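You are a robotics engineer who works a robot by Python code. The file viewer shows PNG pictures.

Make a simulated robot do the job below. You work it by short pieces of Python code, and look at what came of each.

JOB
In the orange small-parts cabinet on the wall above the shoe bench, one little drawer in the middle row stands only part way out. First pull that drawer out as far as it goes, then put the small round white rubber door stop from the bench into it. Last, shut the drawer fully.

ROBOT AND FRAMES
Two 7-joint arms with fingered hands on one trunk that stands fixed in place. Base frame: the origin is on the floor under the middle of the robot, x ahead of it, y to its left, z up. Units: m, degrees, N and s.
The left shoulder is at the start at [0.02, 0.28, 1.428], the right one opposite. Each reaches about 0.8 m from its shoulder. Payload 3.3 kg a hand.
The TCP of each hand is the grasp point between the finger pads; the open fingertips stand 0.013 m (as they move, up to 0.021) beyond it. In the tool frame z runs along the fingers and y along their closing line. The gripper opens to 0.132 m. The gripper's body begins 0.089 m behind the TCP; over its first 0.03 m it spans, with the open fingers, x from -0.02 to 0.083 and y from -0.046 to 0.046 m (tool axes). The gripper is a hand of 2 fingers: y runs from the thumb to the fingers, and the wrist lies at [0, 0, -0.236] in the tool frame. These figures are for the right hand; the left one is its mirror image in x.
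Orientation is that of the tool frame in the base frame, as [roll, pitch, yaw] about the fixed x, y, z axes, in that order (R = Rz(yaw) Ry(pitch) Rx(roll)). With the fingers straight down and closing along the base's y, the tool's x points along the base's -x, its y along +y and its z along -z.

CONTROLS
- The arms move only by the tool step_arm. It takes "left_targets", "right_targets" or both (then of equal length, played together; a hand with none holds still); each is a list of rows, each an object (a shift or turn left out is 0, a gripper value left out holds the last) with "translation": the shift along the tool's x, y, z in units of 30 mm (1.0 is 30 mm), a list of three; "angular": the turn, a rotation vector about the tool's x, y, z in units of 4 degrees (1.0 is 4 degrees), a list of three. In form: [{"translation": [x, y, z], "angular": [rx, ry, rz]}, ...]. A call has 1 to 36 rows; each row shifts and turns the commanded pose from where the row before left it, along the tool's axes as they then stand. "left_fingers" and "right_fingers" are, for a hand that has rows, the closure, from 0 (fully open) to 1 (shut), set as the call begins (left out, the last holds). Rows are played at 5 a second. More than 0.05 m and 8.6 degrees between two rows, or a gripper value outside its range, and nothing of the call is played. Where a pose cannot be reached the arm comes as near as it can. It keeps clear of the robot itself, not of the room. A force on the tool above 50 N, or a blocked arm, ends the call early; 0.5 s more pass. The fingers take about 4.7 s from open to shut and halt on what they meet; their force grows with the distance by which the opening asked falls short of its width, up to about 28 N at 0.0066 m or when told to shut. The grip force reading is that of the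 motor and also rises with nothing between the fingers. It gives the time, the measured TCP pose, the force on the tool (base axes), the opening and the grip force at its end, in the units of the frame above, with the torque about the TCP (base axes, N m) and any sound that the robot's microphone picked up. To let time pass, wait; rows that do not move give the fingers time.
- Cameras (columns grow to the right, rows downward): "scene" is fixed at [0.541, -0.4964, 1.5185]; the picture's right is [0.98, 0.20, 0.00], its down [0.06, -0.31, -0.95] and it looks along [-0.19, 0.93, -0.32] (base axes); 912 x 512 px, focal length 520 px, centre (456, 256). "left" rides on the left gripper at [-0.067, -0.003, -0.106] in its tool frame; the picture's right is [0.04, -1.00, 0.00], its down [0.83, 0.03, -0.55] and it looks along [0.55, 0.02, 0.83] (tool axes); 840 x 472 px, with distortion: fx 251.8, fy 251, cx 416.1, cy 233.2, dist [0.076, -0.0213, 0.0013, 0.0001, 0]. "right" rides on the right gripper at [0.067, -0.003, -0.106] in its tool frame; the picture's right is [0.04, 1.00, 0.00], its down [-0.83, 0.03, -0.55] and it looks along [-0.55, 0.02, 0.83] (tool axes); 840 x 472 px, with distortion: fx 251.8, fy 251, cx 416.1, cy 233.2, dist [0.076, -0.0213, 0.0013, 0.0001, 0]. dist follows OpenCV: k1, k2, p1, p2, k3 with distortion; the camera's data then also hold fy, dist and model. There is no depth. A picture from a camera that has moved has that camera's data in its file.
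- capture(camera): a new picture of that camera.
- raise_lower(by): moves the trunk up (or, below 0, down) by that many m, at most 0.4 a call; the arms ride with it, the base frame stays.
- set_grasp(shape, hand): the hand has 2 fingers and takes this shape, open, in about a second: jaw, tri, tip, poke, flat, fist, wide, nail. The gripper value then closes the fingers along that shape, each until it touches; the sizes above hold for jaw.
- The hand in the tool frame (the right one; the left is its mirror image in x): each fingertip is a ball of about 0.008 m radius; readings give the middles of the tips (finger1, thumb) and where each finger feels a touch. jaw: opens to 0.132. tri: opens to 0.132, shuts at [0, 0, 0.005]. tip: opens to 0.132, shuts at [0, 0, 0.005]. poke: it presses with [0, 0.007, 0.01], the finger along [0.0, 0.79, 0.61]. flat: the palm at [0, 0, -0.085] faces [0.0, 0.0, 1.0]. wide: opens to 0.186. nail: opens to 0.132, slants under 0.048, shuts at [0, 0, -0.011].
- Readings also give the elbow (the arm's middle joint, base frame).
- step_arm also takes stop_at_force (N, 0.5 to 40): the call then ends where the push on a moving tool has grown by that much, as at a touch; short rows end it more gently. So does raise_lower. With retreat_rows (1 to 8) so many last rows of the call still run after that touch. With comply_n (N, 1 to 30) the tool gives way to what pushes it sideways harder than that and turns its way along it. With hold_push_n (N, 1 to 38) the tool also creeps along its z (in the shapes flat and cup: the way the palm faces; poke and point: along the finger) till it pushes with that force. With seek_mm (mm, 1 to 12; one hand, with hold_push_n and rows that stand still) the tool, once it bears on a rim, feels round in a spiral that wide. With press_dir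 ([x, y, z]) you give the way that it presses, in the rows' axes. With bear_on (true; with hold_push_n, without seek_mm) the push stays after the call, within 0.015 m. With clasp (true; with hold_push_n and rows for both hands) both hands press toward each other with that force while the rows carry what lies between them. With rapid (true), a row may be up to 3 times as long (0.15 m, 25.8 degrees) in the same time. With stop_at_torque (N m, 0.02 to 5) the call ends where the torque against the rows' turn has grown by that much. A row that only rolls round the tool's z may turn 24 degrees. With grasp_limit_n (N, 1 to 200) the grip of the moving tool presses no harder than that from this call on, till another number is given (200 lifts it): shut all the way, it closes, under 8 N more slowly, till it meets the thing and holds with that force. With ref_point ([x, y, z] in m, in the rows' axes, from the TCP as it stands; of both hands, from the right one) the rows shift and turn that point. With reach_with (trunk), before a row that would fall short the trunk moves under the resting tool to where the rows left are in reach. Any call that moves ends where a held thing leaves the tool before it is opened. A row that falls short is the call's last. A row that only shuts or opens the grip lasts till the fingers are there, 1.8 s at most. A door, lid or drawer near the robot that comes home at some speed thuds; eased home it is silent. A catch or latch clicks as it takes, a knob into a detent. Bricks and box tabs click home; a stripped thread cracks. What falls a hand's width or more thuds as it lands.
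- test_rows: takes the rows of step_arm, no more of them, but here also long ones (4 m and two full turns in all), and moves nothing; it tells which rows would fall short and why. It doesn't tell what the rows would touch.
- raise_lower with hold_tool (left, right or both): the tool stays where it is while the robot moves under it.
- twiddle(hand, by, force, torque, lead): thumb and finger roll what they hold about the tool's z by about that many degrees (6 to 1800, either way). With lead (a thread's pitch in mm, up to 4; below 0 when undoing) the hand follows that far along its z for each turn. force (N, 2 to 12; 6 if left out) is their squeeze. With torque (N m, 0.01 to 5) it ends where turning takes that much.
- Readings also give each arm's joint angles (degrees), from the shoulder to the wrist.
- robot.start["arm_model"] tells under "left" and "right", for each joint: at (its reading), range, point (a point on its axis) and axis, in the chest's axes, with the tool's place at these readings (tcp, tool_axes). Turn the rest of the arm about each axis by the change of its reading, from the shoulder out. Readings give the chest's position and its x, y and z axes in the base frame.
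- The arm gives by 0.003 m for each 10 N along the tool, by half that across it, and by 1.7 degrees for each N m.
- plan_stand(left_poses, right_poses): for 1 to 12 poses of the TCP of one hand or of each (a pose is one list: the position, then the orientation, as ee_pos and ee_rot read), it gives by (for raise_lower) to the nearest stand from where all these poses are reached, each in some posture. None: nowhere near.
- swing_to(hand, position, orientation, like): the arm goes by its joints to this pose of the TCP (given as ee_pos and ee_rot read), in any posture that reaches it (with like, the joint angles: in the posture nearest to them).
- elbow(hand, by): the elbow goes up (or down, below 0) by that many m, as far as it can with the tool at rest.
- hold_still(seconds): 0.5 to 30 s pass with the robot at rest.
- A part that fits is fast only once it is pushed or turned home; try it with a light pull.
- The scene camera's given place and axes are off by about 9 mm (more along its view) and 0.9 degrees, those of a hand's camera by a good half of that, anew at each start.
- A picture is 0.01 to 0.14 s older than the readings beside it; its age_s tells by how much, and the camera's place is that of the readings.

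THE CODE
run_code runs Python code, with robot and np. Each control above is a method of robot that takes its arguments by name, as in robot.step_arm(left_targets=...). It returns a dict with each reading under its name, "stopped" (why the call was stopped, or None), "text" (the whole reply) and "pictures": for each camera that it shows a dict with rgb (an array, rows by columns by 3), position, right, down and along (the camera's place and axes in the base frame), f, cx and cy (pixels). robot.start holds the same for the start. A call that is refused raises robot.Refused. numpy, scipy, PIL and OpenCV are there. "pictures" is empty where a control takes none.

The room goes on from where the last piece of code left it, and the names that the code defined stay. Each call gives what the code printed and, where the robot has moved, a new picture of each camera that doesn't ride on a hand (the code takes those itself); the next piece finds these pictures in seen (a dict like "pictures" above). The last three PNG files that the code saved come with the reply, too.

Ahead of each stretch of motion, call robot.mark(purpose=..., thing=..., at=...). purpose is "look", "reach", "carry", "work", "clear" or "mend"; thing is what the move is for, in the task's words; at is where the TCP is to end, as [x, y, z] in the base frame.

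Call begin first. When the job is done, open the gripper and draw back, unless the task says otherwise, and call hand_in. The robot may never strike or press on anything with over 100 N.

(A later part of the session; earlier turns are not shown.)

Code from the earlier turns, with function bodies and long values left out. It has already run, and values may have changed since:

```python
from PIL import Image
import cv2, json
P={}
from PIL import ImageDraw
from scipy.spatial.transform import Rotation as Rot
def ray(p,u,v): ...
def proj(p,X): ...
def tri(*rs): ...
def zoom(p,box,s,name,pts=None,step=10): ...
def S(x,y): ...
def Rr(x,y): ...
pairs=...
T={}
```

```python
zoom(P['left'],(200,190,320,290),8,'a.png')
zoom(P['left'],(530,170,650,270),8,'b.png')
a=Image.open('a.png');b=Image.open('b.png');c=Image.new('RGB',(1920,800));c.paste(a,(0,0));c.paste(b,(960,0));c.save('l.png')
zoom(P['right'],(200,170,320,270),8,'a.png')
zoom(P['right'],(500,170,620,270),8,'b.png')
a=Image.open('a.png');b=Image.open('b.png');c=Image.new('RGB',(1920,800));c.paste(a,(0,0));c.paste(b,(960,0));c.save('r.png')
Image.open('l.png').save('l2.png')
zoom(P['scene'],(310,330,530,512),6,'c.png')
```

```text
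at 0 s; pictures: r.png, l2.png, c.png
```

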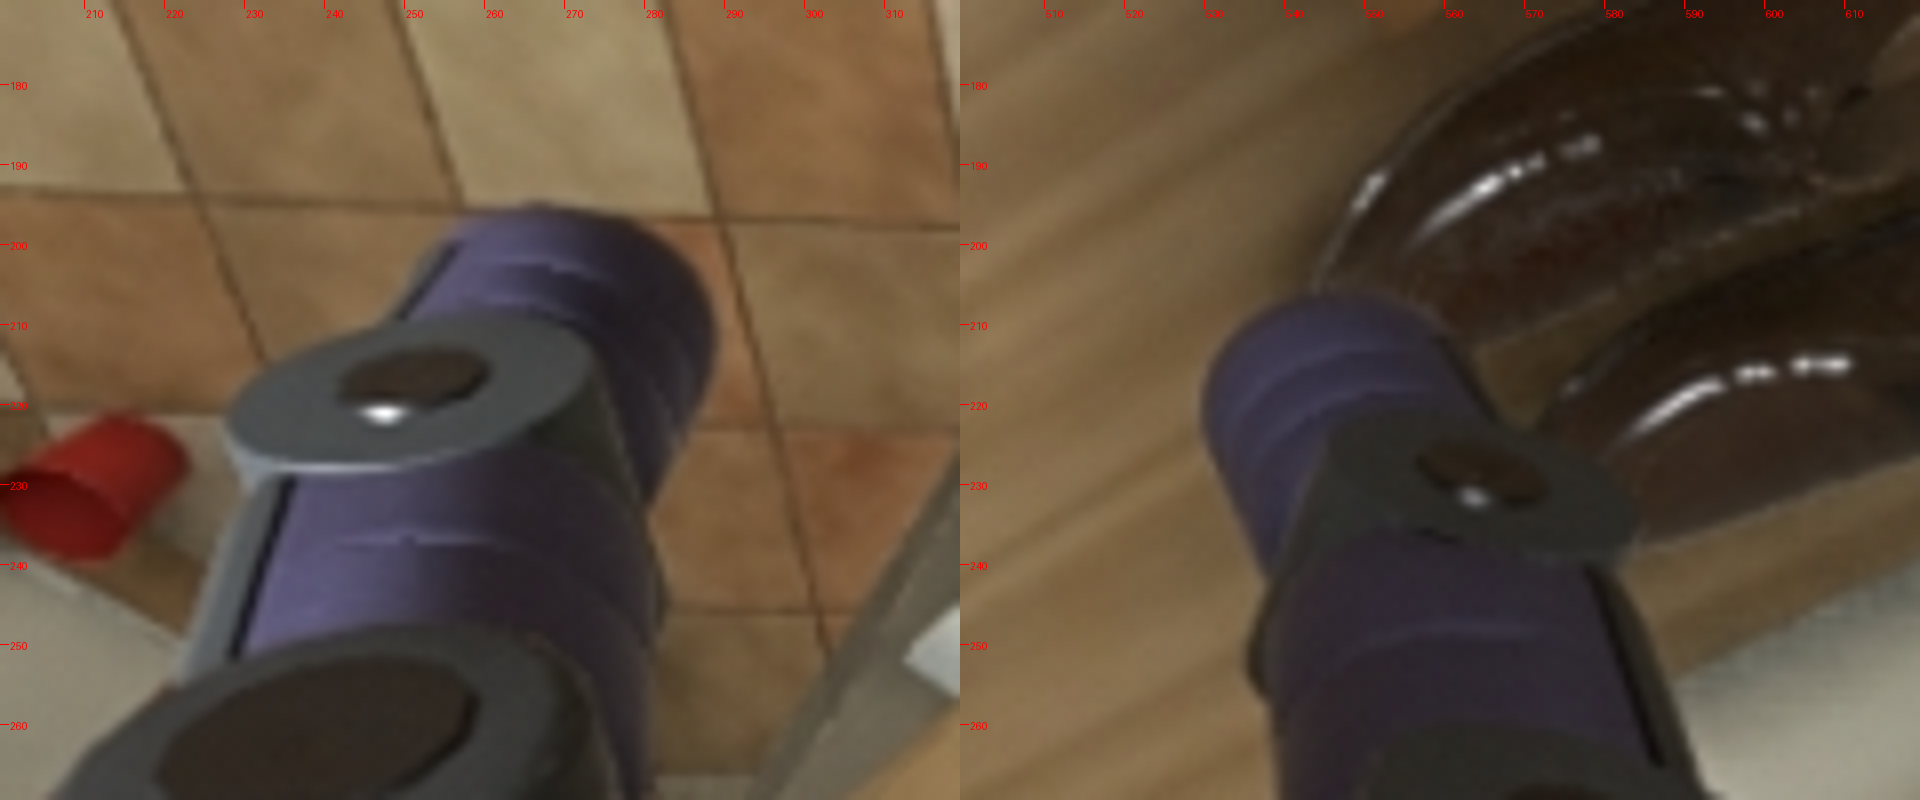

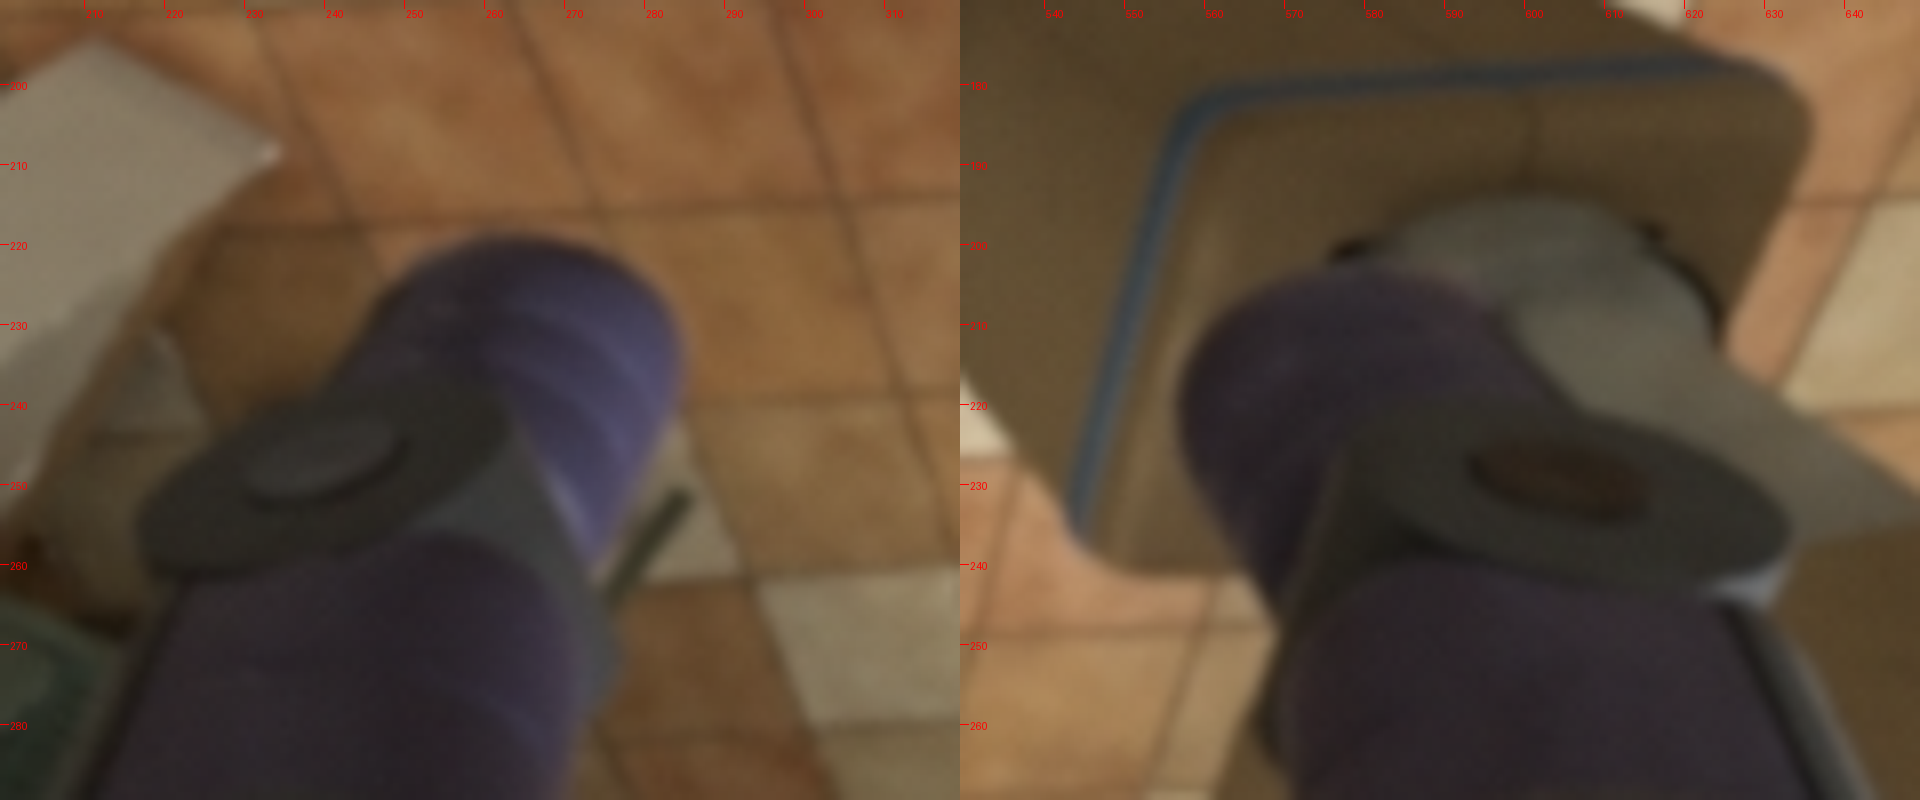

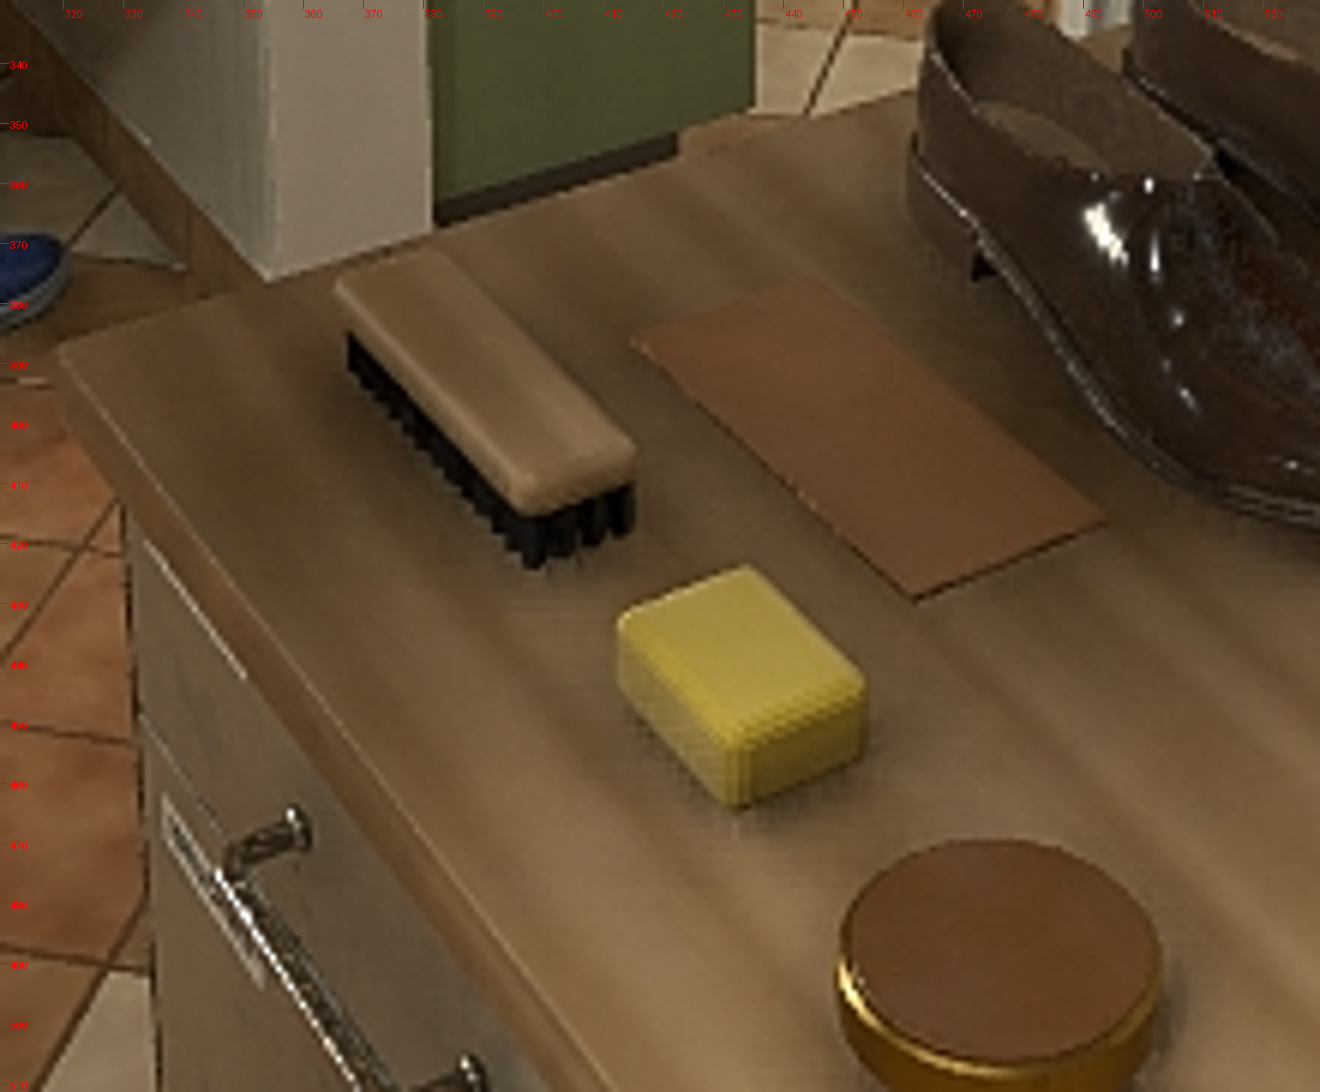

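```python
from scipy.optimize import least_squares
st=robot.start
def Rm(rot): return Rot.from_euler('xyz',rot,degrees=True).as_matrix()
def tips(r,h): return np.array(r[h+'_ee_pos'])+np.array(r[h+'_fingertips'])@Rm(r[h+'_ee_rot']).T
def corr(p,c):
    q=dict(p);M=np.stack([p['right'],p['down'],p['along']],1)
    q['position']=np.array(p['position'])+M@c[:3]
    M2=M@Rot.from_rotvec(c[3:6]).as_matrix()
    q['right'],q['down'],q['along']=M2.T
    return q
H=lambda x,y:(x/2-.25,y/2-.25)
def S2(x,y): return (700+x/8-.5,200+y/8-.5)
views={'s0':('scene',P['scene']),'l0':('left',P['left']),'r0':('right',P['right'])}
obs=[] # view, kind, key, uv, sigma
tl=tips(st,'left');tr=tips(st,'right')
for v,X,uv,sg in [('s0',tl[1],(417.5,124.8),1),('s0',tl[0],(437.5,119.8),1),('s0',tr[1],(258.7,154.5),1.5),('s0',tr[0],(330.5,139.8),1.5),
  ('l0',tl[0],(265.5,235),2),('l0',tl[1],(577,219.5),2),('r0',tr[1],(269.5,212),2),('r0',tr[0],(547.5,221.5),2)]:
    obs.append((v,'fix',X,uv,sg)); print(v,proj(views[v][1],X)[0].round(1),uv)
# grid (col from left, row from bottom)
for k,ij in {'g_mid_TL':(2,2),'g_mid_TR':(3,2),'g_mid_BR':(3,1),'g_top_L':(2,3),'g_top_R':(3,3),'g_bot_L':(2,0),'g_2':(1,1)}.items():
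    sg=0.5 if ij[1] in(1,2) else 1
    obs.append(('s0','grid',ij,pairs[k][0],sg));obs.append(('r0','grid',ij,pairs[k][1],sg))
for ij,uv in {(5,2):S2(200,388),(5,1):S2(143,715),(5,0):S2(88,1022),(6,2):S2(800,542),(6,1):S2(717,897),(6,0):S2(642,1243),(6,3):S2(893,168)}.items(): obs.append(('s0','grid',ij,uv,.7))
obs.append(('s0','grid',(1,2),S(65,243),.5));obs.append(('r0','grid',(4,2),Rr(38,900),.5))
obs.append(('l0','grid',(0,0),H(392,30),1.5));obs.append(('r0','grid',(0,0),H(1594,435),1.5))
free={'A':{'s0':(414.8,385.7),'l0':H(822,231),'r0':H(1229,200)},'B':{'s0':(445.3,375.3),'l0':H(772,180),'r0':H(1251,257)},
'C':{'s0':(494,416),'l0':H(886,18),'r0':H(1106,349)},'D':{'s0':(462,429.3),'l0':H(938,88),'r0':H(1081,308)},
'bc':{'s0':(319,387.5),'l0':H(863,383)},'stop':{'s0':(561.3,466.8),'r0':(491.4,217)},'cork':{'s0':(625.7,466.4),'r0':(488,247)},'tin':{'s0':(476.5,488),'r0':(475.3,172.8)}}
for k in ['TL','TR','BR','BL']: free[k]={'s0':pairs[k][0],'r0':pairs[k][1]}
def BA(verbose=True):
    global CC,cab,FP,nrm,tng
    keys=list(free)
    x0=np.concatenate([np.zeros(18),[0.607,0.508,1.25,np.radians(46.9),0.103,0.065]]+[tri(*[ray(views[v][1],*uv) for v,uv in free[k].items()])[0] for k in keys])
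    def res(x,lab=None):
        C={'scene':x[:6],'left':x[6:12],'right':x[12:18]};c=x[18:24]
        V={v:corr(p,C[n]) for v,(n,p) in views.items()}
        t=np.array([np.sin(c[3]),-np.cos(c[3]),0])
        out=[]
        for v,kind,key,uv,sg in obs:
            X=key if kind=='fix' else c[:3]+t*(key[0]-2.5)*c[4]+np.array([0,0,1])*(key[1]-1.5)*c[5]
            e=proj(V[v],X)[0]-uv; out+=list(e/sg)
            if lab is not None: lab.append((v,kind if kind=='fix' else key,e.round(1)))
        for i,k in enumerate(keys):
            for v,uv in free[k].items():
                e=proj(V[v],x[24+3*i:27+3*i])[0]-uv; out+=list(e/.7)
                if lab is not None: lab.append((v,k,e.round(1)))
        out+=list(x[:3]/np.array([.006,.006,.01]))+list(x[3:6]/np.radians(.6))
        for o in(6,12): out+=list(x[o:o+3]/.0035)+list(x[o+3:o+6]/np.radians(.35))
        return np.array(out)
    s=least_squares(res,x0,loss='soft_l1',f_scale=2,x_scale='jac');x=s.x
    CC={'scene':x[:6],'left':x[6:12],'right':x[12:18]};cab=x[18:24];FP={k:x[24+3*i:27+3*i] for i,k in enumerate(keys)}
    nrm=np.array([np.cos(cab[3]),np.sin(cab[3]),0]);tng=np.array([np.sin(cab[3]),-np.cos(cab[3]),0])
    lab=[];res(x,lab)
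    if verbose:
        print([l for l in lab if np.abs(l[2]).max()>1])
        for k,c in CC.items(): print(k,(c[:3]*1000).round(1),np.degrees(c[3:]).round(2))
        print('cab',cab[:3].round(4),np.degrees(cab[3]).round(2),cab[4:].round(4))
        for k,X in FP.items(): print(k,X.round(4),loc(X).round(4))
def loc(X): d=np.array(X)-cab[:3]; return np.array([d@tng,d@nrm,X[2]])
def glob(t,n,z): X=cab[:3]+t*tng+n*nrm; X[2]=z; return X
BA()
def onplane(p,uv,N,X0):
    o,d=ray(p,*uv); return o+d*((X0-o)@N)/(d@N)
ps=corr(P['scene'],CC['scene'])
Xb=onplane(ps,(859.5,207.7),tng,glob(3.5*cab[4]+.002,0,0));print('cab back',loc(Xb))
for uv in [(640,68.5),(910,61.5),(553,70.5)]:
    X=onplane(ps,uv,nrm,Xb);print('cupb back',loc(X))
zc=X[2]
for uv in [(640,54),(910,41.5),(463,62.5),(603,56.5)]:
    X=onplane(ps,uv,np.array([0,0,1]),np.array([0,0,zc]));print('cupb front',loc(X))
print('left tcp',loc(st['left_ee_pos']),'cam',loc(P['left']['position']),'right',loc(st['right_ee_pos']),'shoulder',loc([.02,.28,1.428]))
```

```text
s0 [423.2 119.6] (417.5, 124.8)
s0 [442.8 114.4] (437.5, 119.8)
s0 [272.4 149.8] (258.7, 154.5)
s0 [338.8 135.8] (330.5, 139.8)
l0 [269.4 225. ] (265.5, 235)
l0 [564.6 214.5] (577, 219.5)
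r0 [265.3 219.1] (269.5, 212)
r0 [561.3 226.4] (547.5, 221.5)
[('l0', 'fix', array([ 0.8, -1.8])), ('l0', 'fix', array([-1.1,  1.1])), ('r0', (2, 3), array([1.3, 0.2])), ('r0', (3, 3), array([1.4, 0.9])), ('r0', (0, 0), array([ 1.5, -0.1])), ('r0', 'B', array([-0. , -1.5]))]
scene [ 1.4 -4.2 15.7] [ 0.56  0.63 -0.59]
left [-1.8 -3.5  5.8] [ 0.12 -0.01  0.32]
right [ 1.6  3.5 -7.8] [ 0.05  0.32 -0.22]
cab [0.6124 0.5248 1.2572] 45.04 [0.1054 0.066 ]
A [0.2725 0.4705 0.9013] [-0.2021 -0.2786  0.9013]
B [0.3286 0.5229 0.9041] [-0.1995 -0.2019  0.9041]
C [0.4533 0.3979 0.9007] [-0.023  -0.2022  0.9007]
D [0.3986 0.3442 0.9009] [-0.0237 -0.2788  0.9009]
bc [0.0729 0.4232 0.8989] [-0.3099 -0.4531  0.8989]
stop [0.5825 0.253  0.9214] [ 0.1709 -0.2135  0.9214]
cork [0.6847 0.2608 0.9335] [ 0.2377 -0.1357  0.9335]
tin [0.4513 0.1825 0.916 ] [ 0.1278 -0.356   0.916 ]
TL [0.5439 0.5228 1.2822] [-0.0471 -0.0498  1.2822]
TR [0.6097 0.4547 1.2837] [ 0.0476 -0.0515  1.2837]
BR [0.6099 0.4545 1.23  ] [ 0.0479 -0.0515  1.23  ]
BL [0.5434 0.5217 1.2281] [-0.0466 -0.051   1.2281]
cab back [0.37075622 0.15059015 1.35642862]
cupb back [-0.04410965  0.15059015  1.5571234 ]
cupb back [0.3846712  0.15059015 1.55773137]
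cupb back [-0.28789981  0.15059015  1.55734408]
cupb front [ 0.23538741 -0.2159142   1.55734408]
cupb front [ 0.48764675 -0.20468386  1.55734408]
cupb front [-0.11783814 -0.22470844  1.55734408]
cupb front [ 0.17041345 -0.20530922  1.55734408]
left tcp [-0.16940707 -0.26325349  1.462     ] cam [-0.11966691 -0.21866911  1.5693    ] right [ 0.1312395  -0.59530471  1.4633    ] shoulder [-0.24621178 -0.59179348  1.428     ]
at 0 s; pictures: none, as the robot has not moved
```

```python
AM=st['arm_model']['left']
def fk(q,r=None):
    r=r or st
    Rc=np.array(r['chest axes']).T;pc=np.array(r['chest position'])
    Rt=np.eye(3);pt=np.zeros(3);pts=[]
    for i in range(7):
        p=np.array(AM['point'][i]);a=np.array(AM['axis'][i]);a=a/np.linalg.norm(a)
        pts.append(pc+Rc@(Rt@p+pt))
        Ri=Rot.from_rotvec(a*np.radians(q[i]-AM['at'][i])).as_matrix()
        pt=pt+Rt@(p-Ri@p);Rt=Rt@Ri
    return pc+Rc@(Rt@np.array(AM['tcp'])+pt),Rc@Rt@np.array(AM['tool_axes']).T,np.array(pts)
print(fk(st['left_joint angles'])[:2])
lo,hi=np.array(AM['range']).T
def ik(X,R,q0,w=1e-4,r=None):
    def f(q):
        p,M,_=fk(q,r)
        return np.concatenate([(p-X),0.3*Rot.from_matrix(M@R.T).as_rotvec(),w*(q-q0)*.3])
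    s=least_squares(f,np.clip(q0,lo+.1,hi-.1),bounds=(lo,hi))
    return s.x,np.linalg.norm(s.fun[:6])
def ori(yaw,pitch,roll=0):
    # fingers point to azimuth yaw, pitch below the horizontal; roll 0 = camera on top
    y,p=np.radians([yaw,pitch])
    z=np.array([np.cos(y)*np.cos(p),np.sin(y)*np.cos(p),-np.sin(p)]);yy=np.array([-np.sin(y),np.cos(y),0])
    return np.stack([np.cross(yy,z),yy,z],1)@Rot.from_euler('z',roll,degrees=True).as_matrix()
def eul(R): return Rot.from_matrix(R).as_euler('xyz',degrees=True)
rng=np.random.default_rng(0)
def fam(X,R,n=25):
    out=[]
    for i in range(n):
        q,e=ik(X,R,rng.uniform(lo,hi),w=1e-6)
        if e<1e-3: out.append(q)
    out.sort(key=lambda q:q[2])
    for q in out[::max(1,len(out)//7)]: print('   ',q.round(0),'elbow',loc(fk(q)[2][3]).round(2))
for name,X,R in [('tab roll0',glob(0,-.065,1.245),ori(45,0,0)),('tab roll+90',glob(0,-.065,1.245),ori(45,0,90)),('tab out roll-90',glob(0,-.16,1.245),ori(45,0,-90)),
  ('stop',np.array([.5825,.253,.912]),ori(5,50)),('place',glob(0,-.05,1.245),ori(45,50)),('over',glob(0,-.15,1.32),ori(45,50))]:
    print(name);fam(X,R)
```

```text
(array([0.30353004, 0.45578397, 1.46476587]), array([[-1.00001161e+00,  2.25900061e-04,  1.90785257e-03],
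       [ 2.09993338e-04,  1.00000533e+00,  8.60825844e-04],
       [-1.90766369e-03,  8.61243516e-04, -1.00001698e+00]]))
tab roll0
    [  89.   34. -147.   86.   69.  -99.  168.] elbow [-0.18 -0.31  1.4 ]
    [  89.   35. -146.   88.   65.  -98.  172.] elbow [-0.18 -0.31  1.4 ]
    [  89.   35. -146.   88.   64.  -98.  172.] elbow [-0.18 -0.31  1.4 ]
    [  84.   44. -113.   93.  -30.  -97. -123.] elbow [-0.22 -0.3   1.39]
    [  83.   44. -110.   93.  -35.  -97. -120.] elbow [-0.22 -0.3   1.39]
    [  81.   43. -106.   91.  -47.  -97. -112.] elbow [-0.21 -0.3   1.39]
    [  80.   42. -103.   90.  -52.  -98. -108.] elbow [-0.21 -0.3   1.38]
    [  75.   37.  -91.   82.  -84. -101.  -84.] elbow [-0.19 -0.31  1.36]
    [ 28.  16. -30.  86.  71. -30.  86.] elbow [-0.18 -0.43  1.19]
    [ 24.  -8.   6.  92.  43. -12.  66.] elbow [-0.12 -0.52  1.18]
    [ 29. -23.  28.  94.  24.  -5.  52.] elbow [-0.07 -0.55  1.2 ]
    [ 29. -23.  28.  94.  24.  -5.  52.] elbow [-0.07 -0.55  1.2 ]
tab roll+90
    [  88.   34. -147.   86.   70.  -99.   78.] elbow [-0.18 -0.31  1.4 ]
    [  90.   42. -134.   94.   21.  -96.  113.] elbow [-0.21 -0.3   1.41]
    [  90.   43. -131.   94.   14.  -96.  117.] elbow [-0.21 -0.3   1.41]
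    [  88.   44. -123.   95.   -6.  -96.  130.] elbow [-0.22 -0.3   1.4 ]
    [  87.   44. -121.   94.  -11.  -96.  134.] elbow [-0.22 -0.3   1.4 ]
    [  84.   44. -112.   93.  -32.  -97.  148.] elbow [-0.22 -0.3   1.39]
    [  82.   43. -107.   92.  -42.  -97.  155.] elbow [-0.21 -0.3   1.39]
    [ 34.  24. -46.  83.  80. -39.   3.] elbow [-0.2  -0.4   1.21]
    [ 28.  15. -28.  86.  70. -29.  -5.] elbow [-0.18 -0.44  1.19]
    [ 26.  11. -22.  87.  66. -25.  -8.] elbow [-0.17 -0.45  1.18]
    [ 25. -15.  16.  93.  34.  -8. -30.] elbow [-0.09 -0.54  1.18]
    [ 27. -21.  24.  94.  27.  -6. -35.] elbow [-0.08 -0.55  1.19]
    [ 29. -23.  28.  94.  24.  -5. -38.] elbow [-0.07 -0.55  1.2 ]
tab out roll-90
    [ 19.   7. -34. 104.  84. -21. 156.] elbow [-0.18 -0.49  1.16]
    [ 18.   5. -31. 105.  81. -19. 156.] elbow [-0.18 -0.5   1.16]
    [ 17.   5. -30. 105.  80. -19. 155.] elbow [-0.17 -0.51  1.16]
    [ 14.  -4. -19. 107.  68. -14. 152.] elbow [-0.16 -0.54  1.15]
    [ 11. -23.   2. 110.  43.  -6. 143.] elbow [-0.11 -0.61  1.17]
    [ 11. -23.   2. 110.  43.  -6. 143.] elbow [-0.11 -0.61  1.17]
    [ 11. -23.   2. 110.  43.  -6. 143.] elbow [-0.11 -0.61  1.17]
    [ 11. -23.   2. 110.  43.  -6. 143.] elbow [-0.11 -0.61  1.17]
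stop
    [  72.    7. -147.   49.  -15.  -20. -113.] elbow [-0.07 -0.39  1.31]
    [  65.   14. -123.   49.  -17.  -25. -136.] elbow [-0.1  -0.38  1.29]
    [  59.   17. -106.   49.  -17.  -29. -153.] elbow [-0.12 -0.38  1.27]
    [  52.   19.  -88.   49.  -15.  -33. -171.] elbow [-0.14 -0.38  1.25]
    [ 43.  18. -66.  50. -11. -37. 166.] elbow [-0.15 -0.4   1.23]
    [ 32.  10. -36.  50.  -1. -39. 132.] elbow [-0.15 -0.44  1.19]
    [ 27.   1. -15.  50.   7. -38. 104.] elbow [-0.13 -0.48  1.18]
    [ 36. -23.  45.  49.  17. -26.  38.] elbow [-0.05 -0.53  1.22]
    [ 67. -22. 133.  50.   4. -13. -36.] elbow [-0.01 -0.48  1.3 ]
place
    [ 119.   32. -136.   72.  -63.   -8.  -97.] elbow [-0.17 -0.33  1.53]
    [ 101.   39.  -96.   65.  -81.  -30. -113.] elbow [-0.19 -0.31  1.47]
    [  56.   26.  -30.   75.   54. -101.   90.] elbow [-0.16 -0.34  1.3 ]
    [  52.   26.  -20.   81.   25. -100.  112.] elbow [-0.17 -0.35  1.29]
    [  50.   24.   -8.   82.  -10. -100.  136.] elbow [-0.17 -0.35  1.28]
    [  52.   23.   -1.   80.  -32. -100.  152.] elbow [-0.16 -0.35  1.28]
    [  56.   21.    4.   74.  -58. -101.  172.] elbow [-0.15 -0.34  1.3 ]
    [ -64.  146.   52.   71.  -67.  -12. -100.] elbow [-0.18 -0.32  1.52]
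    [ 90. -20.  76.  72.  63.  -8.  -4.] elbow [ 0.01 -0.44  1.44]
    [108. -19. 111.  78.  40.   7. -22.] elbow [-0.   -0.45  1.5 ]
over
    [ 140.   26. -142.   99.  -70.    1.  -75.] elbow [-0.19 -0.38  1.62]
    [ 133.   31. -130.   97.  -80.   -5.  -79.] elbow [-0.2  -0.36  1.59]
    [ 132.   32. -126.   96.  -83.   -6.  -80.] elbow [-0.2  -0.35  1.59]
    [ 131.   32. -126.   96.  -83.   -7.  -80.] elbow [-0.2  -0.35  1.59]
    [ 131.   32. -125.   96.  -84.   -7.  -80.] elbow [-0.2  -0.35  1.59]
    [ 131.   32. -125.   96.  -84.   -7.  -80.] elbow [-0.2  -0.35  1.58]
    [ 131.   32. -125.   96.  -84.   -7.  -80.] elbow [-0.2  -0.35  1.58]
at 0 s; pictures: none, as the robot has not moved
```

```python
from scipy.spatial.transform import Slerp
from scipy.interpolate import CubicSpline
ez=np.array([0,0,1.])
for root,tipR,tipL,col in [((593,378),(537,397),(362,347),5.5),((518,730),(461,752),(298,700),5.5),((446,1062),(392,1090),(228,1025),5.5)]:
    Xr=onplane(ps,S2(*root),nrm,glob(0,0,0))
    a=onplane(ps,S2(*tipR),tng,Xr);b=onplane(ps,S2(*tipL),nrm,a)
    print((loc(Xr)-[3*cab[4],0,0]).round(4),(loc(a)-[3*cab[4],0,0]).round(4),(loc(b)-[3*cab[4],0,0]).round(4))
def rows_from(p0,R0,poses):
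    rows=[]
    for p,R in poses:
        rows.append({'translation':(R0.T@(p-p0)/.03).tolist(),'angular':(np.degrees(Rot.from_matrix(R0.T@R).as_rotvec())/4).tolist()})
        p0,R0=p,R
    return rows
from math import comb
def bez(C,u):
    C=np.array(C);n=len(C)-1
    return sum(comb(n,i)*np.outer(u**i*(1-u)**(n-i),C[i]) for i in range(n+1))
def ease(N,a=.25):
    t=(np.arange(N)+.5)/N; v=np.minimum(1,np.minimum(t,1-t)/a); return np.cumsum(v)/v.sum()
def path(C,Rs,N,ks=None):
    u=np.linspace(0,1,400);B=bez(C,u);L=np.r_[0,np.cumsum(np.linalg.norm(np.diff(B,axis=0),axis=1))]
    s=np.clip(ease(N),0,1);pts=bez(C,np.interp(s*L[-1],L,u))
    sl=Slerp(ks if ks is not None else np.linspace(0,1,len(Rs)),Rot.from_matrix(np.array(Rs)))
    return list(zip(pts,sl(s).as_matrix()))
def cur(r): return np.array(r['left_ee_pos']),Rm(r['left_ee_rot'])
def show(poses,q,r=None,every=2):
    for i,(p,R) in enumerate(poses):
        q,e=ik(p,R,q,r=r);J=fk(q,r)[2]
        if i%every==0 or i==len(poses)-1: print(i,'tcp',loc(p).round(3),'cam',loc(p+R@[-.083,0,-.11]).round(3),'j6',loc(J[5]).round(2),'j5',loc(J[4]).round(2),'el',loc(J[3]).round(2),q.round(0),round(e,4))
    return q
p0,R0=cur(st)
Rg=ori(45,45)
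pre=glob(0,-.115,1.285)
ps1=path([p0,glob(-.15,-.275,1.37),glob(-.01,-.2,1.33),pre],[R0,Rg],16)
q=show(ps1,np.array(st['left_joint angles']))
rw=rows_from(p0,R0,ps1)
print(robot.test_rows(left_targets=rw)['text'])
more=[(glob(0,-.064,1.248),Rg),(glob(0,-.13,1.248),Rg),(glob(0,-.17,1.26),Rg),(glob(.12,-.27,1.05),ori(25,48)),(np.array([.5825,.253,.915]),ori(15,50)),(glob(.1,-.27,1.1),ori(25,50)),(glob(0.02,-.19,1.315),ori(40,50)),(glob(0,-.06,1.315),ori(45,50)),(glob(0,-.045,1.25),ori(45,50)),(glob(0,-.06,1.315),ori(45,48)),(glob(0,-.15,1.3),Rg),(glob(0,-.14,1.265),Rg),(glob(0,-.01,1.265),Rg)]
t=robot.test_rows(left_targets=rows_from(p0,R0,ps1+more));print(t)
show(more,q,every=1)
```

```text
[0.0148 0.     1.3101] [ 0.0148 -0.0192  1.3097] [-0.0159 -0.0192  1.3109]
[ 0.0147 -0.      1.2436] [ 0.0147 -0.0199  1.2436] [-0.0148 -0.0199  1.2438]
[0.0143 0.     1.1773] [ 0.0143 -0.0188  1.1766] [-0.0167 -0.0188  1.1771]
0 tcp [-0.169 -0.264  1.459] cam [-0.111 -0.205  1.569] j6 [-0.17 -0.26  1.7 ] j5 [-0.23 -0.29  1.72] el [-0.19 -0.48  1.69] [159.   2. 120.  79.  84.  73. -65.] 0.0
2 tcp [-0.16  -0.264  1.435] cam [-0.108 -0.209  1.55 ] j6 [-0.17 -0.28  1.67] j5 [-0.22 -0.32  1.7 ] el [-0.14 -0.5   1.69] [154.  -8. 109.  91.  79.  60. -77.] 0.0
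4 tcp [-0.132 -0.255  1.397] cam [-0.092 -0.209  1.521] j6 [-0.15 -0.3   1.63] j5 [-0.18 -0.34  1.67] el [-0.09 -0.52  1.67] [148. -17. 105. 105.  71.  44. -81.] 0.0
6 tcp [-0.096 -0.236  1.367] cam [-0.068 -0.201  1.497] j6 [-0.11 -0.31  1.59] j5 [-0.14 -0.36  1.64] el [-0.07 -0.54  1.66] [148. -23. 114. 112.  58.  32. -77.] 0.0
8 tcp [-0.061 -0.209  1.342] cam [-0.043 -0.188  1.477] j6 [-0.08 -0.31  1.55] j5 [-0.1  -0.36  1.6 ] el [-0.07 -0.55  1.66] [151. -23. 131. 114.  38.  23. -69.] 0.0
10 tcp [-0.029 -0.176  1.319] cam [-0.019 -0.171  1.457] j6 [-0.04 -0.31  1.51] j5 [-0.06 -0.36  1.56] el [-0.06 -0.54  1.64] [147. -23. 141. 112.  24.  14. -58.] 0.0
12 tcp [-0.006 -0.14   1.298] cam [-0.004 -0.149  1.436] j6 [-0.01 -0.29  1.48] j5 [-0.02 -0.35  1.52] el [-0.04 -0.52  1.62] [139. -23. 146. 106.  13.   8. -47.] 0.0
14 tcp [-0.    -0.118  1.286] cam [-0.    -0.136  1.423] j6 [-0.   -0.28  1.45] j5 [-0.01 -0.34  1.5 ] el [-0.03 -0.51  1.6 ] [134. -23. 146. 103.   9.   6. -41.] 0.0
15 tcp [ 0.    -0.115  1.285] cam [-0.    -0.134  1.421] j6 [-0.   -0.28  1.45] j5 [-0.01 -0.33  1.5 ] el [-0.02 -0.51  1.6 ] [133. -23. 146. 102.   8.   6. -40.] 0.0
left hand would fall short: row 11, 12, 13, 14, 15, 16 (row 11: the arm would meet the robot's body; short by 0.004 m and 1.0 degrees; another posture of the arm reaches the last pose; with reach_with the robot looks for a place from which the rows are in reach)
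left fingertips at the last pose, as now bent (base frame): [[0.48, 0.497, 1.284], [0.585, 0.392, 1.284]]
{'stopped': None, 'text': "left hand would fall short: row 11, 12, 13, 14, 15, 16, 17, 18, 19, 20, 21, 22, 23, 24, 27, 28, 29 (row 11: the arm would meet the robot's body; short by 0.004 m and 1.0 degrees; another posture of the arm reaches the last pose; with reach_with the robot looks for a place from which the rows are in reach)\nleft fingertips at the last pose, as now bent (base frame): [[0.554, 0.571, 1.265], [0.659, 0.466, 1.265]]", 'left hand would fall short': "row 11, 12, 13, 14, 15, 16, 17, 18, 19, 20, 21, 22, 23, 24, 27, 28, 29 (row 11: the arm would meet the robot's body; short by 0.004 m and 1.0 degrees; another posture of the arm reaches the last pose; with reach_with the robot looks for a place from which the rows are in reach)", 'left fingertips at the last pose, as now bent (base frame)': [[0.554, 0.571, 1.265], [0.659, 0.466, 1.265]], 'pictures': {}}
0 tcp [ 0.    -0.064  1.248] cam [-0.    -0.083  1.384] j6 [-0.   -0.23  1.42] j5 [-0.01 -0.28  1.46] el [-0.03 -0.45  1.56] [123. -15. 144.  90.   6.   6. -41.] 0.0
1 tcp [ 0.    -0.13   1.248] cam [-0.    -0.149  1.384] j6 [-0.01 -0.29  1.42] j5 [-0.01 -0.34  1.47] el [-0.02 -0.5   1.58] [130. -23. 147. 105.   7.   0. -38.] 0.0086
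2 tcp [ 0.   -0.17  1.26] cam [-0.    -0.189  1.396] j6 [-0.02 -0.3   1.44] j5 [-0.03 -0.35  1.49] el [-0.03 -0.51  1.61] [135. -23. 147. 111.  12.  -1. -42.] 0.0354
3 tcp [ 0.12 -0.27  1.05] cam [ 0.116 -0.281  1.187] j6 [ 0.02 -0.31  1.23] j5 [ 0.02 -0.34  1.3 ] el [ 0.02 -0.47  1.45] [100. -23. 147.  92.  18. -23. -44.] 0.0945
4 tcp [ 0.171 -0.213  0.915] cam [ 0.167 -0.22   1.053] j6 [ 0.09 -0.34  1.1 ] j5 [ 0.08 -0.38  1.15] el [-0.   -0.48  1.31] [ 70. -21. 147.  47.  -6.  -5. -39.] 0.0
5 tcp [ 0.1  -0.27  1.1 ] cam [ 0.098 -0.277  1.238] j6 [-0.01 -0.32  1.29] j5 [-0.01 -0.34  1.36] el [ 0.01 -0.47  1.51] [112. -23. 147. 106.  26. -24. -53.] 0.0872
6 tcp [ 0.02  -0.19   1.315] cam [ 0.019 -0.197  1.453] j6 [-0.01 -0.31  1.51] j5 [-0.03 -0.36  1.55] el [-0.05 -0.54  1.64] [145. -23. 147. 108.  19.  12. -48.] 0.0319
7 tcp [ 0.    -0.06   1.315] cam [-0.    -0.067  1.453] j6 [-0.   -0.21  1.5 ] j5 [-0.02 -0.27  1.53] el [-0.05 -0.45  1.6 ] [131. -11. 142.  83.  13.  21. -46.] 0.0
8 tcp [-0.    -0.045  1.25 ] cam [-0.    -0.052  1.388] j6 [-0.   -0.2   1.43] j5 [-0.01 -0.25  1.48] el [-0.04 -0.43  1.56] [122.  -9. 143.  80.  10.  15. -44.] 0.0
9 tcp [ 0.    -0.06   1.315] cam [-0.    -0.072  1.452] j6 [-0.   -0.22  1.49] j5 [-0.02 -0.27  1.53] el [-0.05 -0.46  1.6 ] [131. -13. 142.  85.  12.  18. -45.] 0.0
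10 tcp [ 0.   -0.15  1.3 ] cam [-0.    -0.169  1.436] j6 [-0.01 -0.3   1.47] j5 [-0.02 -0.35  1.52] el [-0.04 -0.52  1.62] [139. -23. 147. 107.  11.   6. -43.] 0.0205
11 tcp [ 0.    -0.14   1.265] cam [-0.    -0.159  1.401] j6 [-0.01 -0.29  1.44] j5 [-0.01 -0.34  1.49] el [-0.02 -0.51  1.6 ] [133. -23. 147. 106.   9.   2. -40.] 0.0151
12 tcp [-0.    -0.01   1.265] cam [-0.    -0.029  1.401] j6 [-0.   -0.18  1.43] j5 [-0.01 -0.23  1.47] el [-0.05 -0.41  1.55] [119.  -7. 142.  74.   8.  14. -44.] 0.0
at 0 s; pictures: scene
```

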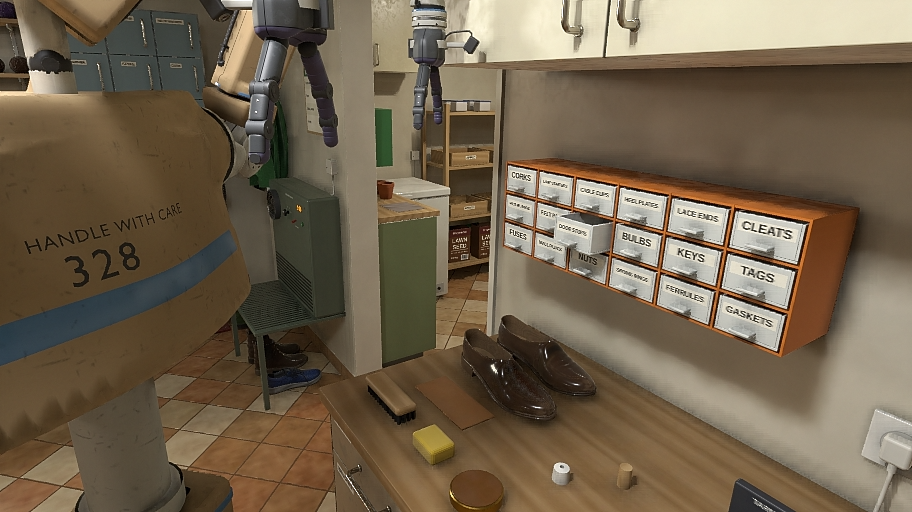

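```python
def boxd(L,lo_,hi_): return np.linalg.norm(np.maximum(0,np.maximum(np.array(lo_)-L,L-np.array(hi_))))
def body(q,r=None):
    p,R,J=fk(q,r)
    B=[(p+R@v,rad) for v,rad in [([0,.075,.005],.009),([0,-.075,.005],.009),([0,.065,-.04],.014),([0,-.065,-.04],.014),([-.068,0,-.11],.02),([0,0,-.12],.048),([0,0,-.18],.035),([0,0,-.236],.045)]]
    for a in np.linspace(0,1,4): B.append((J[3]*(1-a)+J[4]*a,.055))
    return B
def clear(q,r=None):
    B=body(q,r)
    return (min(boxd(loc(X),[-.3,-.2,1.555],[1,.2,2.3])-rad for X,rad in B),min(boxd(loc(X),[-.27,-.02,1.155],[.38,.2,1.36])-rad for X,rad in B),min(boxd(loc(X),[-.048,-.07,1.228],[.048,.2,1.284])-rad for X,rad in B))
qs=np.array(st['left_joint angles'])
for pitch in (20,35):
  pre=glob(0,-.135,1.243+.07*np.tan(np.radians(pitch)))
  print('pitch',pitch);fam(pre,ori(45,pitch),30)
  qe,e=ik(pre,ori(45,pitch),np.array([35,10,-5,100,20,-60,100.]));print(qe.round(0),e)
  for a in np.linspace(0,1,11):
    q=qs+(qe-qs)*a;p,R,J=fk(q)
    d=(pre-p0)/np.linalg.norm(pre-p0)
    print(round(a,1),loc(p).round(3),'z',R[:,2].round(2),'dev',np.linalg.norm(np.cross(p-p0,d)).round(3),'clear',np.round(clear(q),3))
```

```text
pitch 20
    [  97.   41. -134.  111.   74. -113.  150.] elbow [-0.2  -0.3   1.44]
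    [  84.   49. -110.  114.   46. -108.  160.] elbow [-0.24 -0.3   1.4 ]
    [  68.   52.  -84.  115.   19. -106.  171.] elbow [-0.26 -0.31  1.36]
    [  67.   52.  -81.  115.   16. -106.  172.] elbow [-0.26 -0.31  1.35]
    [  43.   41.  -36.  114.  -39. -107. -166.] elbow [-0.25 -0.34  1.27]
    [ 34. -12.  -7. 109.  84. -34.  30.] elbow [-0.07 -0.51  1.21]
    [ 34. -22.   5. 111.  71. -29.  26.] elbow [-0.05 -0.54  1.22]
    [ 34. -23.   6. 111.  71. -29.  26.] elbow [-0.04 -0.55  1.22]
[ 34. -16.  -2. 110.  79. -32.  28.] 5.0572531217697844e-05
0.0 [-0.17  -0.267  1.465] z [ 0.  0. -1.] dev 0.003 clear [-0.001  0.209  0.278]
0.1 [-0.189 -0.246  1.41 ] z [-0.08  0.01 -1.  ] dev 0.049 clear [-0.01   0.193  0.24 ]
0.2 [-0.219 -0.227  1.368] z [-0.13  0.08 -0.99] dev 0.1 clear [-0.027  0.156  0.192]
0.3 [-0.254 -0.206  1.343] z [-0.18  0.22 -0.96] dev 0.147 clear [-0.033  0.135  0.175]
0.4 [-0.286 -0.183  1.337] z [-0.22  0.4  -0.89] dev 0.182 clear [-0.03   0.117  0.186]
0.5 [-0.303 -0.156  1.346] z [-0.22  0.6  -0.77] dev 0.202 clear [-0.012  0.078  0.193]
0.6 [-0.295 -0.127  1.362] z [-0.16  0.77 -0.61] dev 0.204 clear [0.012 0.044 0.185]
0.7 [-0.255 -0.1    1.372] z [-0.02  0.89 -0.45] dev 0.188 clear [0.044 0.019 0.151]
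0.8 [-0.186 -0.084  1.364] z [ 0.2   0.92 -0.33] dev 0.153 clear [0.071 0.013 0.094]
0.9 [-0.095 -0.092  1.33 ] z [ 0.45  0.85 -0.29] dev 0.093 clear [0.109 0.038 0.031]
1.0 [ 0.    -0.135  1.268] z [ 0.66  0.66 -0.34] dev 0.0 clear [0.166 0.101 0.057]
pitch 35
    [ 126.   28. -132.  105.  -84.  -26.  -62.] elbow [-0.17 -0.35  1.57]
    [ 126.   28. -132.  105.  -84.  -26.  -62.] elbow [-0.17 -0.35  1.57]
    [ 126.   28. -132.  105.  -84.  -26.  -62.] elbow [-0.17 -0.35  1.57]
    [  63.   46.  -64.  111.   44. -115.  131.] elbow [-0.24 -0.31  1.34]
    [  45.   35.  -28.  112.   -1. -112.  149.] elbow [-0.22 -0.34  1.27]
    [  42.   27.  -15.  112.  -22. -113.  157.] elbow [-0.2  -0.36  1.25]
    [  42.   27.  -14.  112.  -24. -113.  158.] elbow [-0.19 -0.36  1.25]
    [  42.   24.  -11.  112.  -30. -114.  160.] elbow [-0.19 -0.37  1.25]
    [  42.   23.   -9.  111.  -33. -114.  162.] elbow [-0.18 -0.37  1.24]
    [  42.   18.   -3.  111.  -44. -115.  166.] elbow [-0.16 -0.38  1.24]
[  47.   37.  -33.  112.    6. -112.  146.] 3.5614350515500056e-05
0.0 [-0.17  -0.267  1.465] z [ 0.  0. -1.] dev 0.003 clear [-0.001  0.209  0.278]
0.1 [-0.209 -0.205  1.404] z [ 0.09 -0.01 -1.  ] dev 0.083 clear [-0.026  0.179  0.191]
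0.2 [-0.305 -0.145  1.368] z [ 0.12  0.22 -0.97] dev 0.201 clear [-0.042  0.066  0.211]
0.3 [-0.433 -0.11   1.391] z [ 0.03  0.57 -0.82] dev 0.309 clear [-0.     0.143  0.359]
0.4 [-0.535 -0.105  1.489] z [-0.1   0.87 -0.47] dev 0.362 clear [0.022 0.253 0.346]
0.5 [-0.547 -0.108  1.635] z [-0.1   0.99  0.  ] dev 0.352 clear [0.028 0.287 0.303]
0.6 [-0.444 -0.099  1.759] z [0.13 0.91 0.4 ] dev 0.335 clear [0.02  0.258 0.267]
0.7 [-0.262 -0.076  1.784] z [0.52 0.7  0.49] dev 0.344 clear [-0.048  0.241  0.242]
0.8 [-0.083 -0.06   1.681] z [0.83 0.51 0.22] dev 0.311 clear [-0.048  0.238  0.232]
0.9 [ 0.014 -0.077  1.49 ] z [ 0.86  0.46 -0.24] dev 0.187 clear [-0.02   0.105  0.176]
1.0 [-0.    -0.135  1.292] z [ 0.58  0.58 -0.57] dev 0.0 clear [0.124 0.102 0.058]
at 0 s; pictures: none, as the robot has not moved
```

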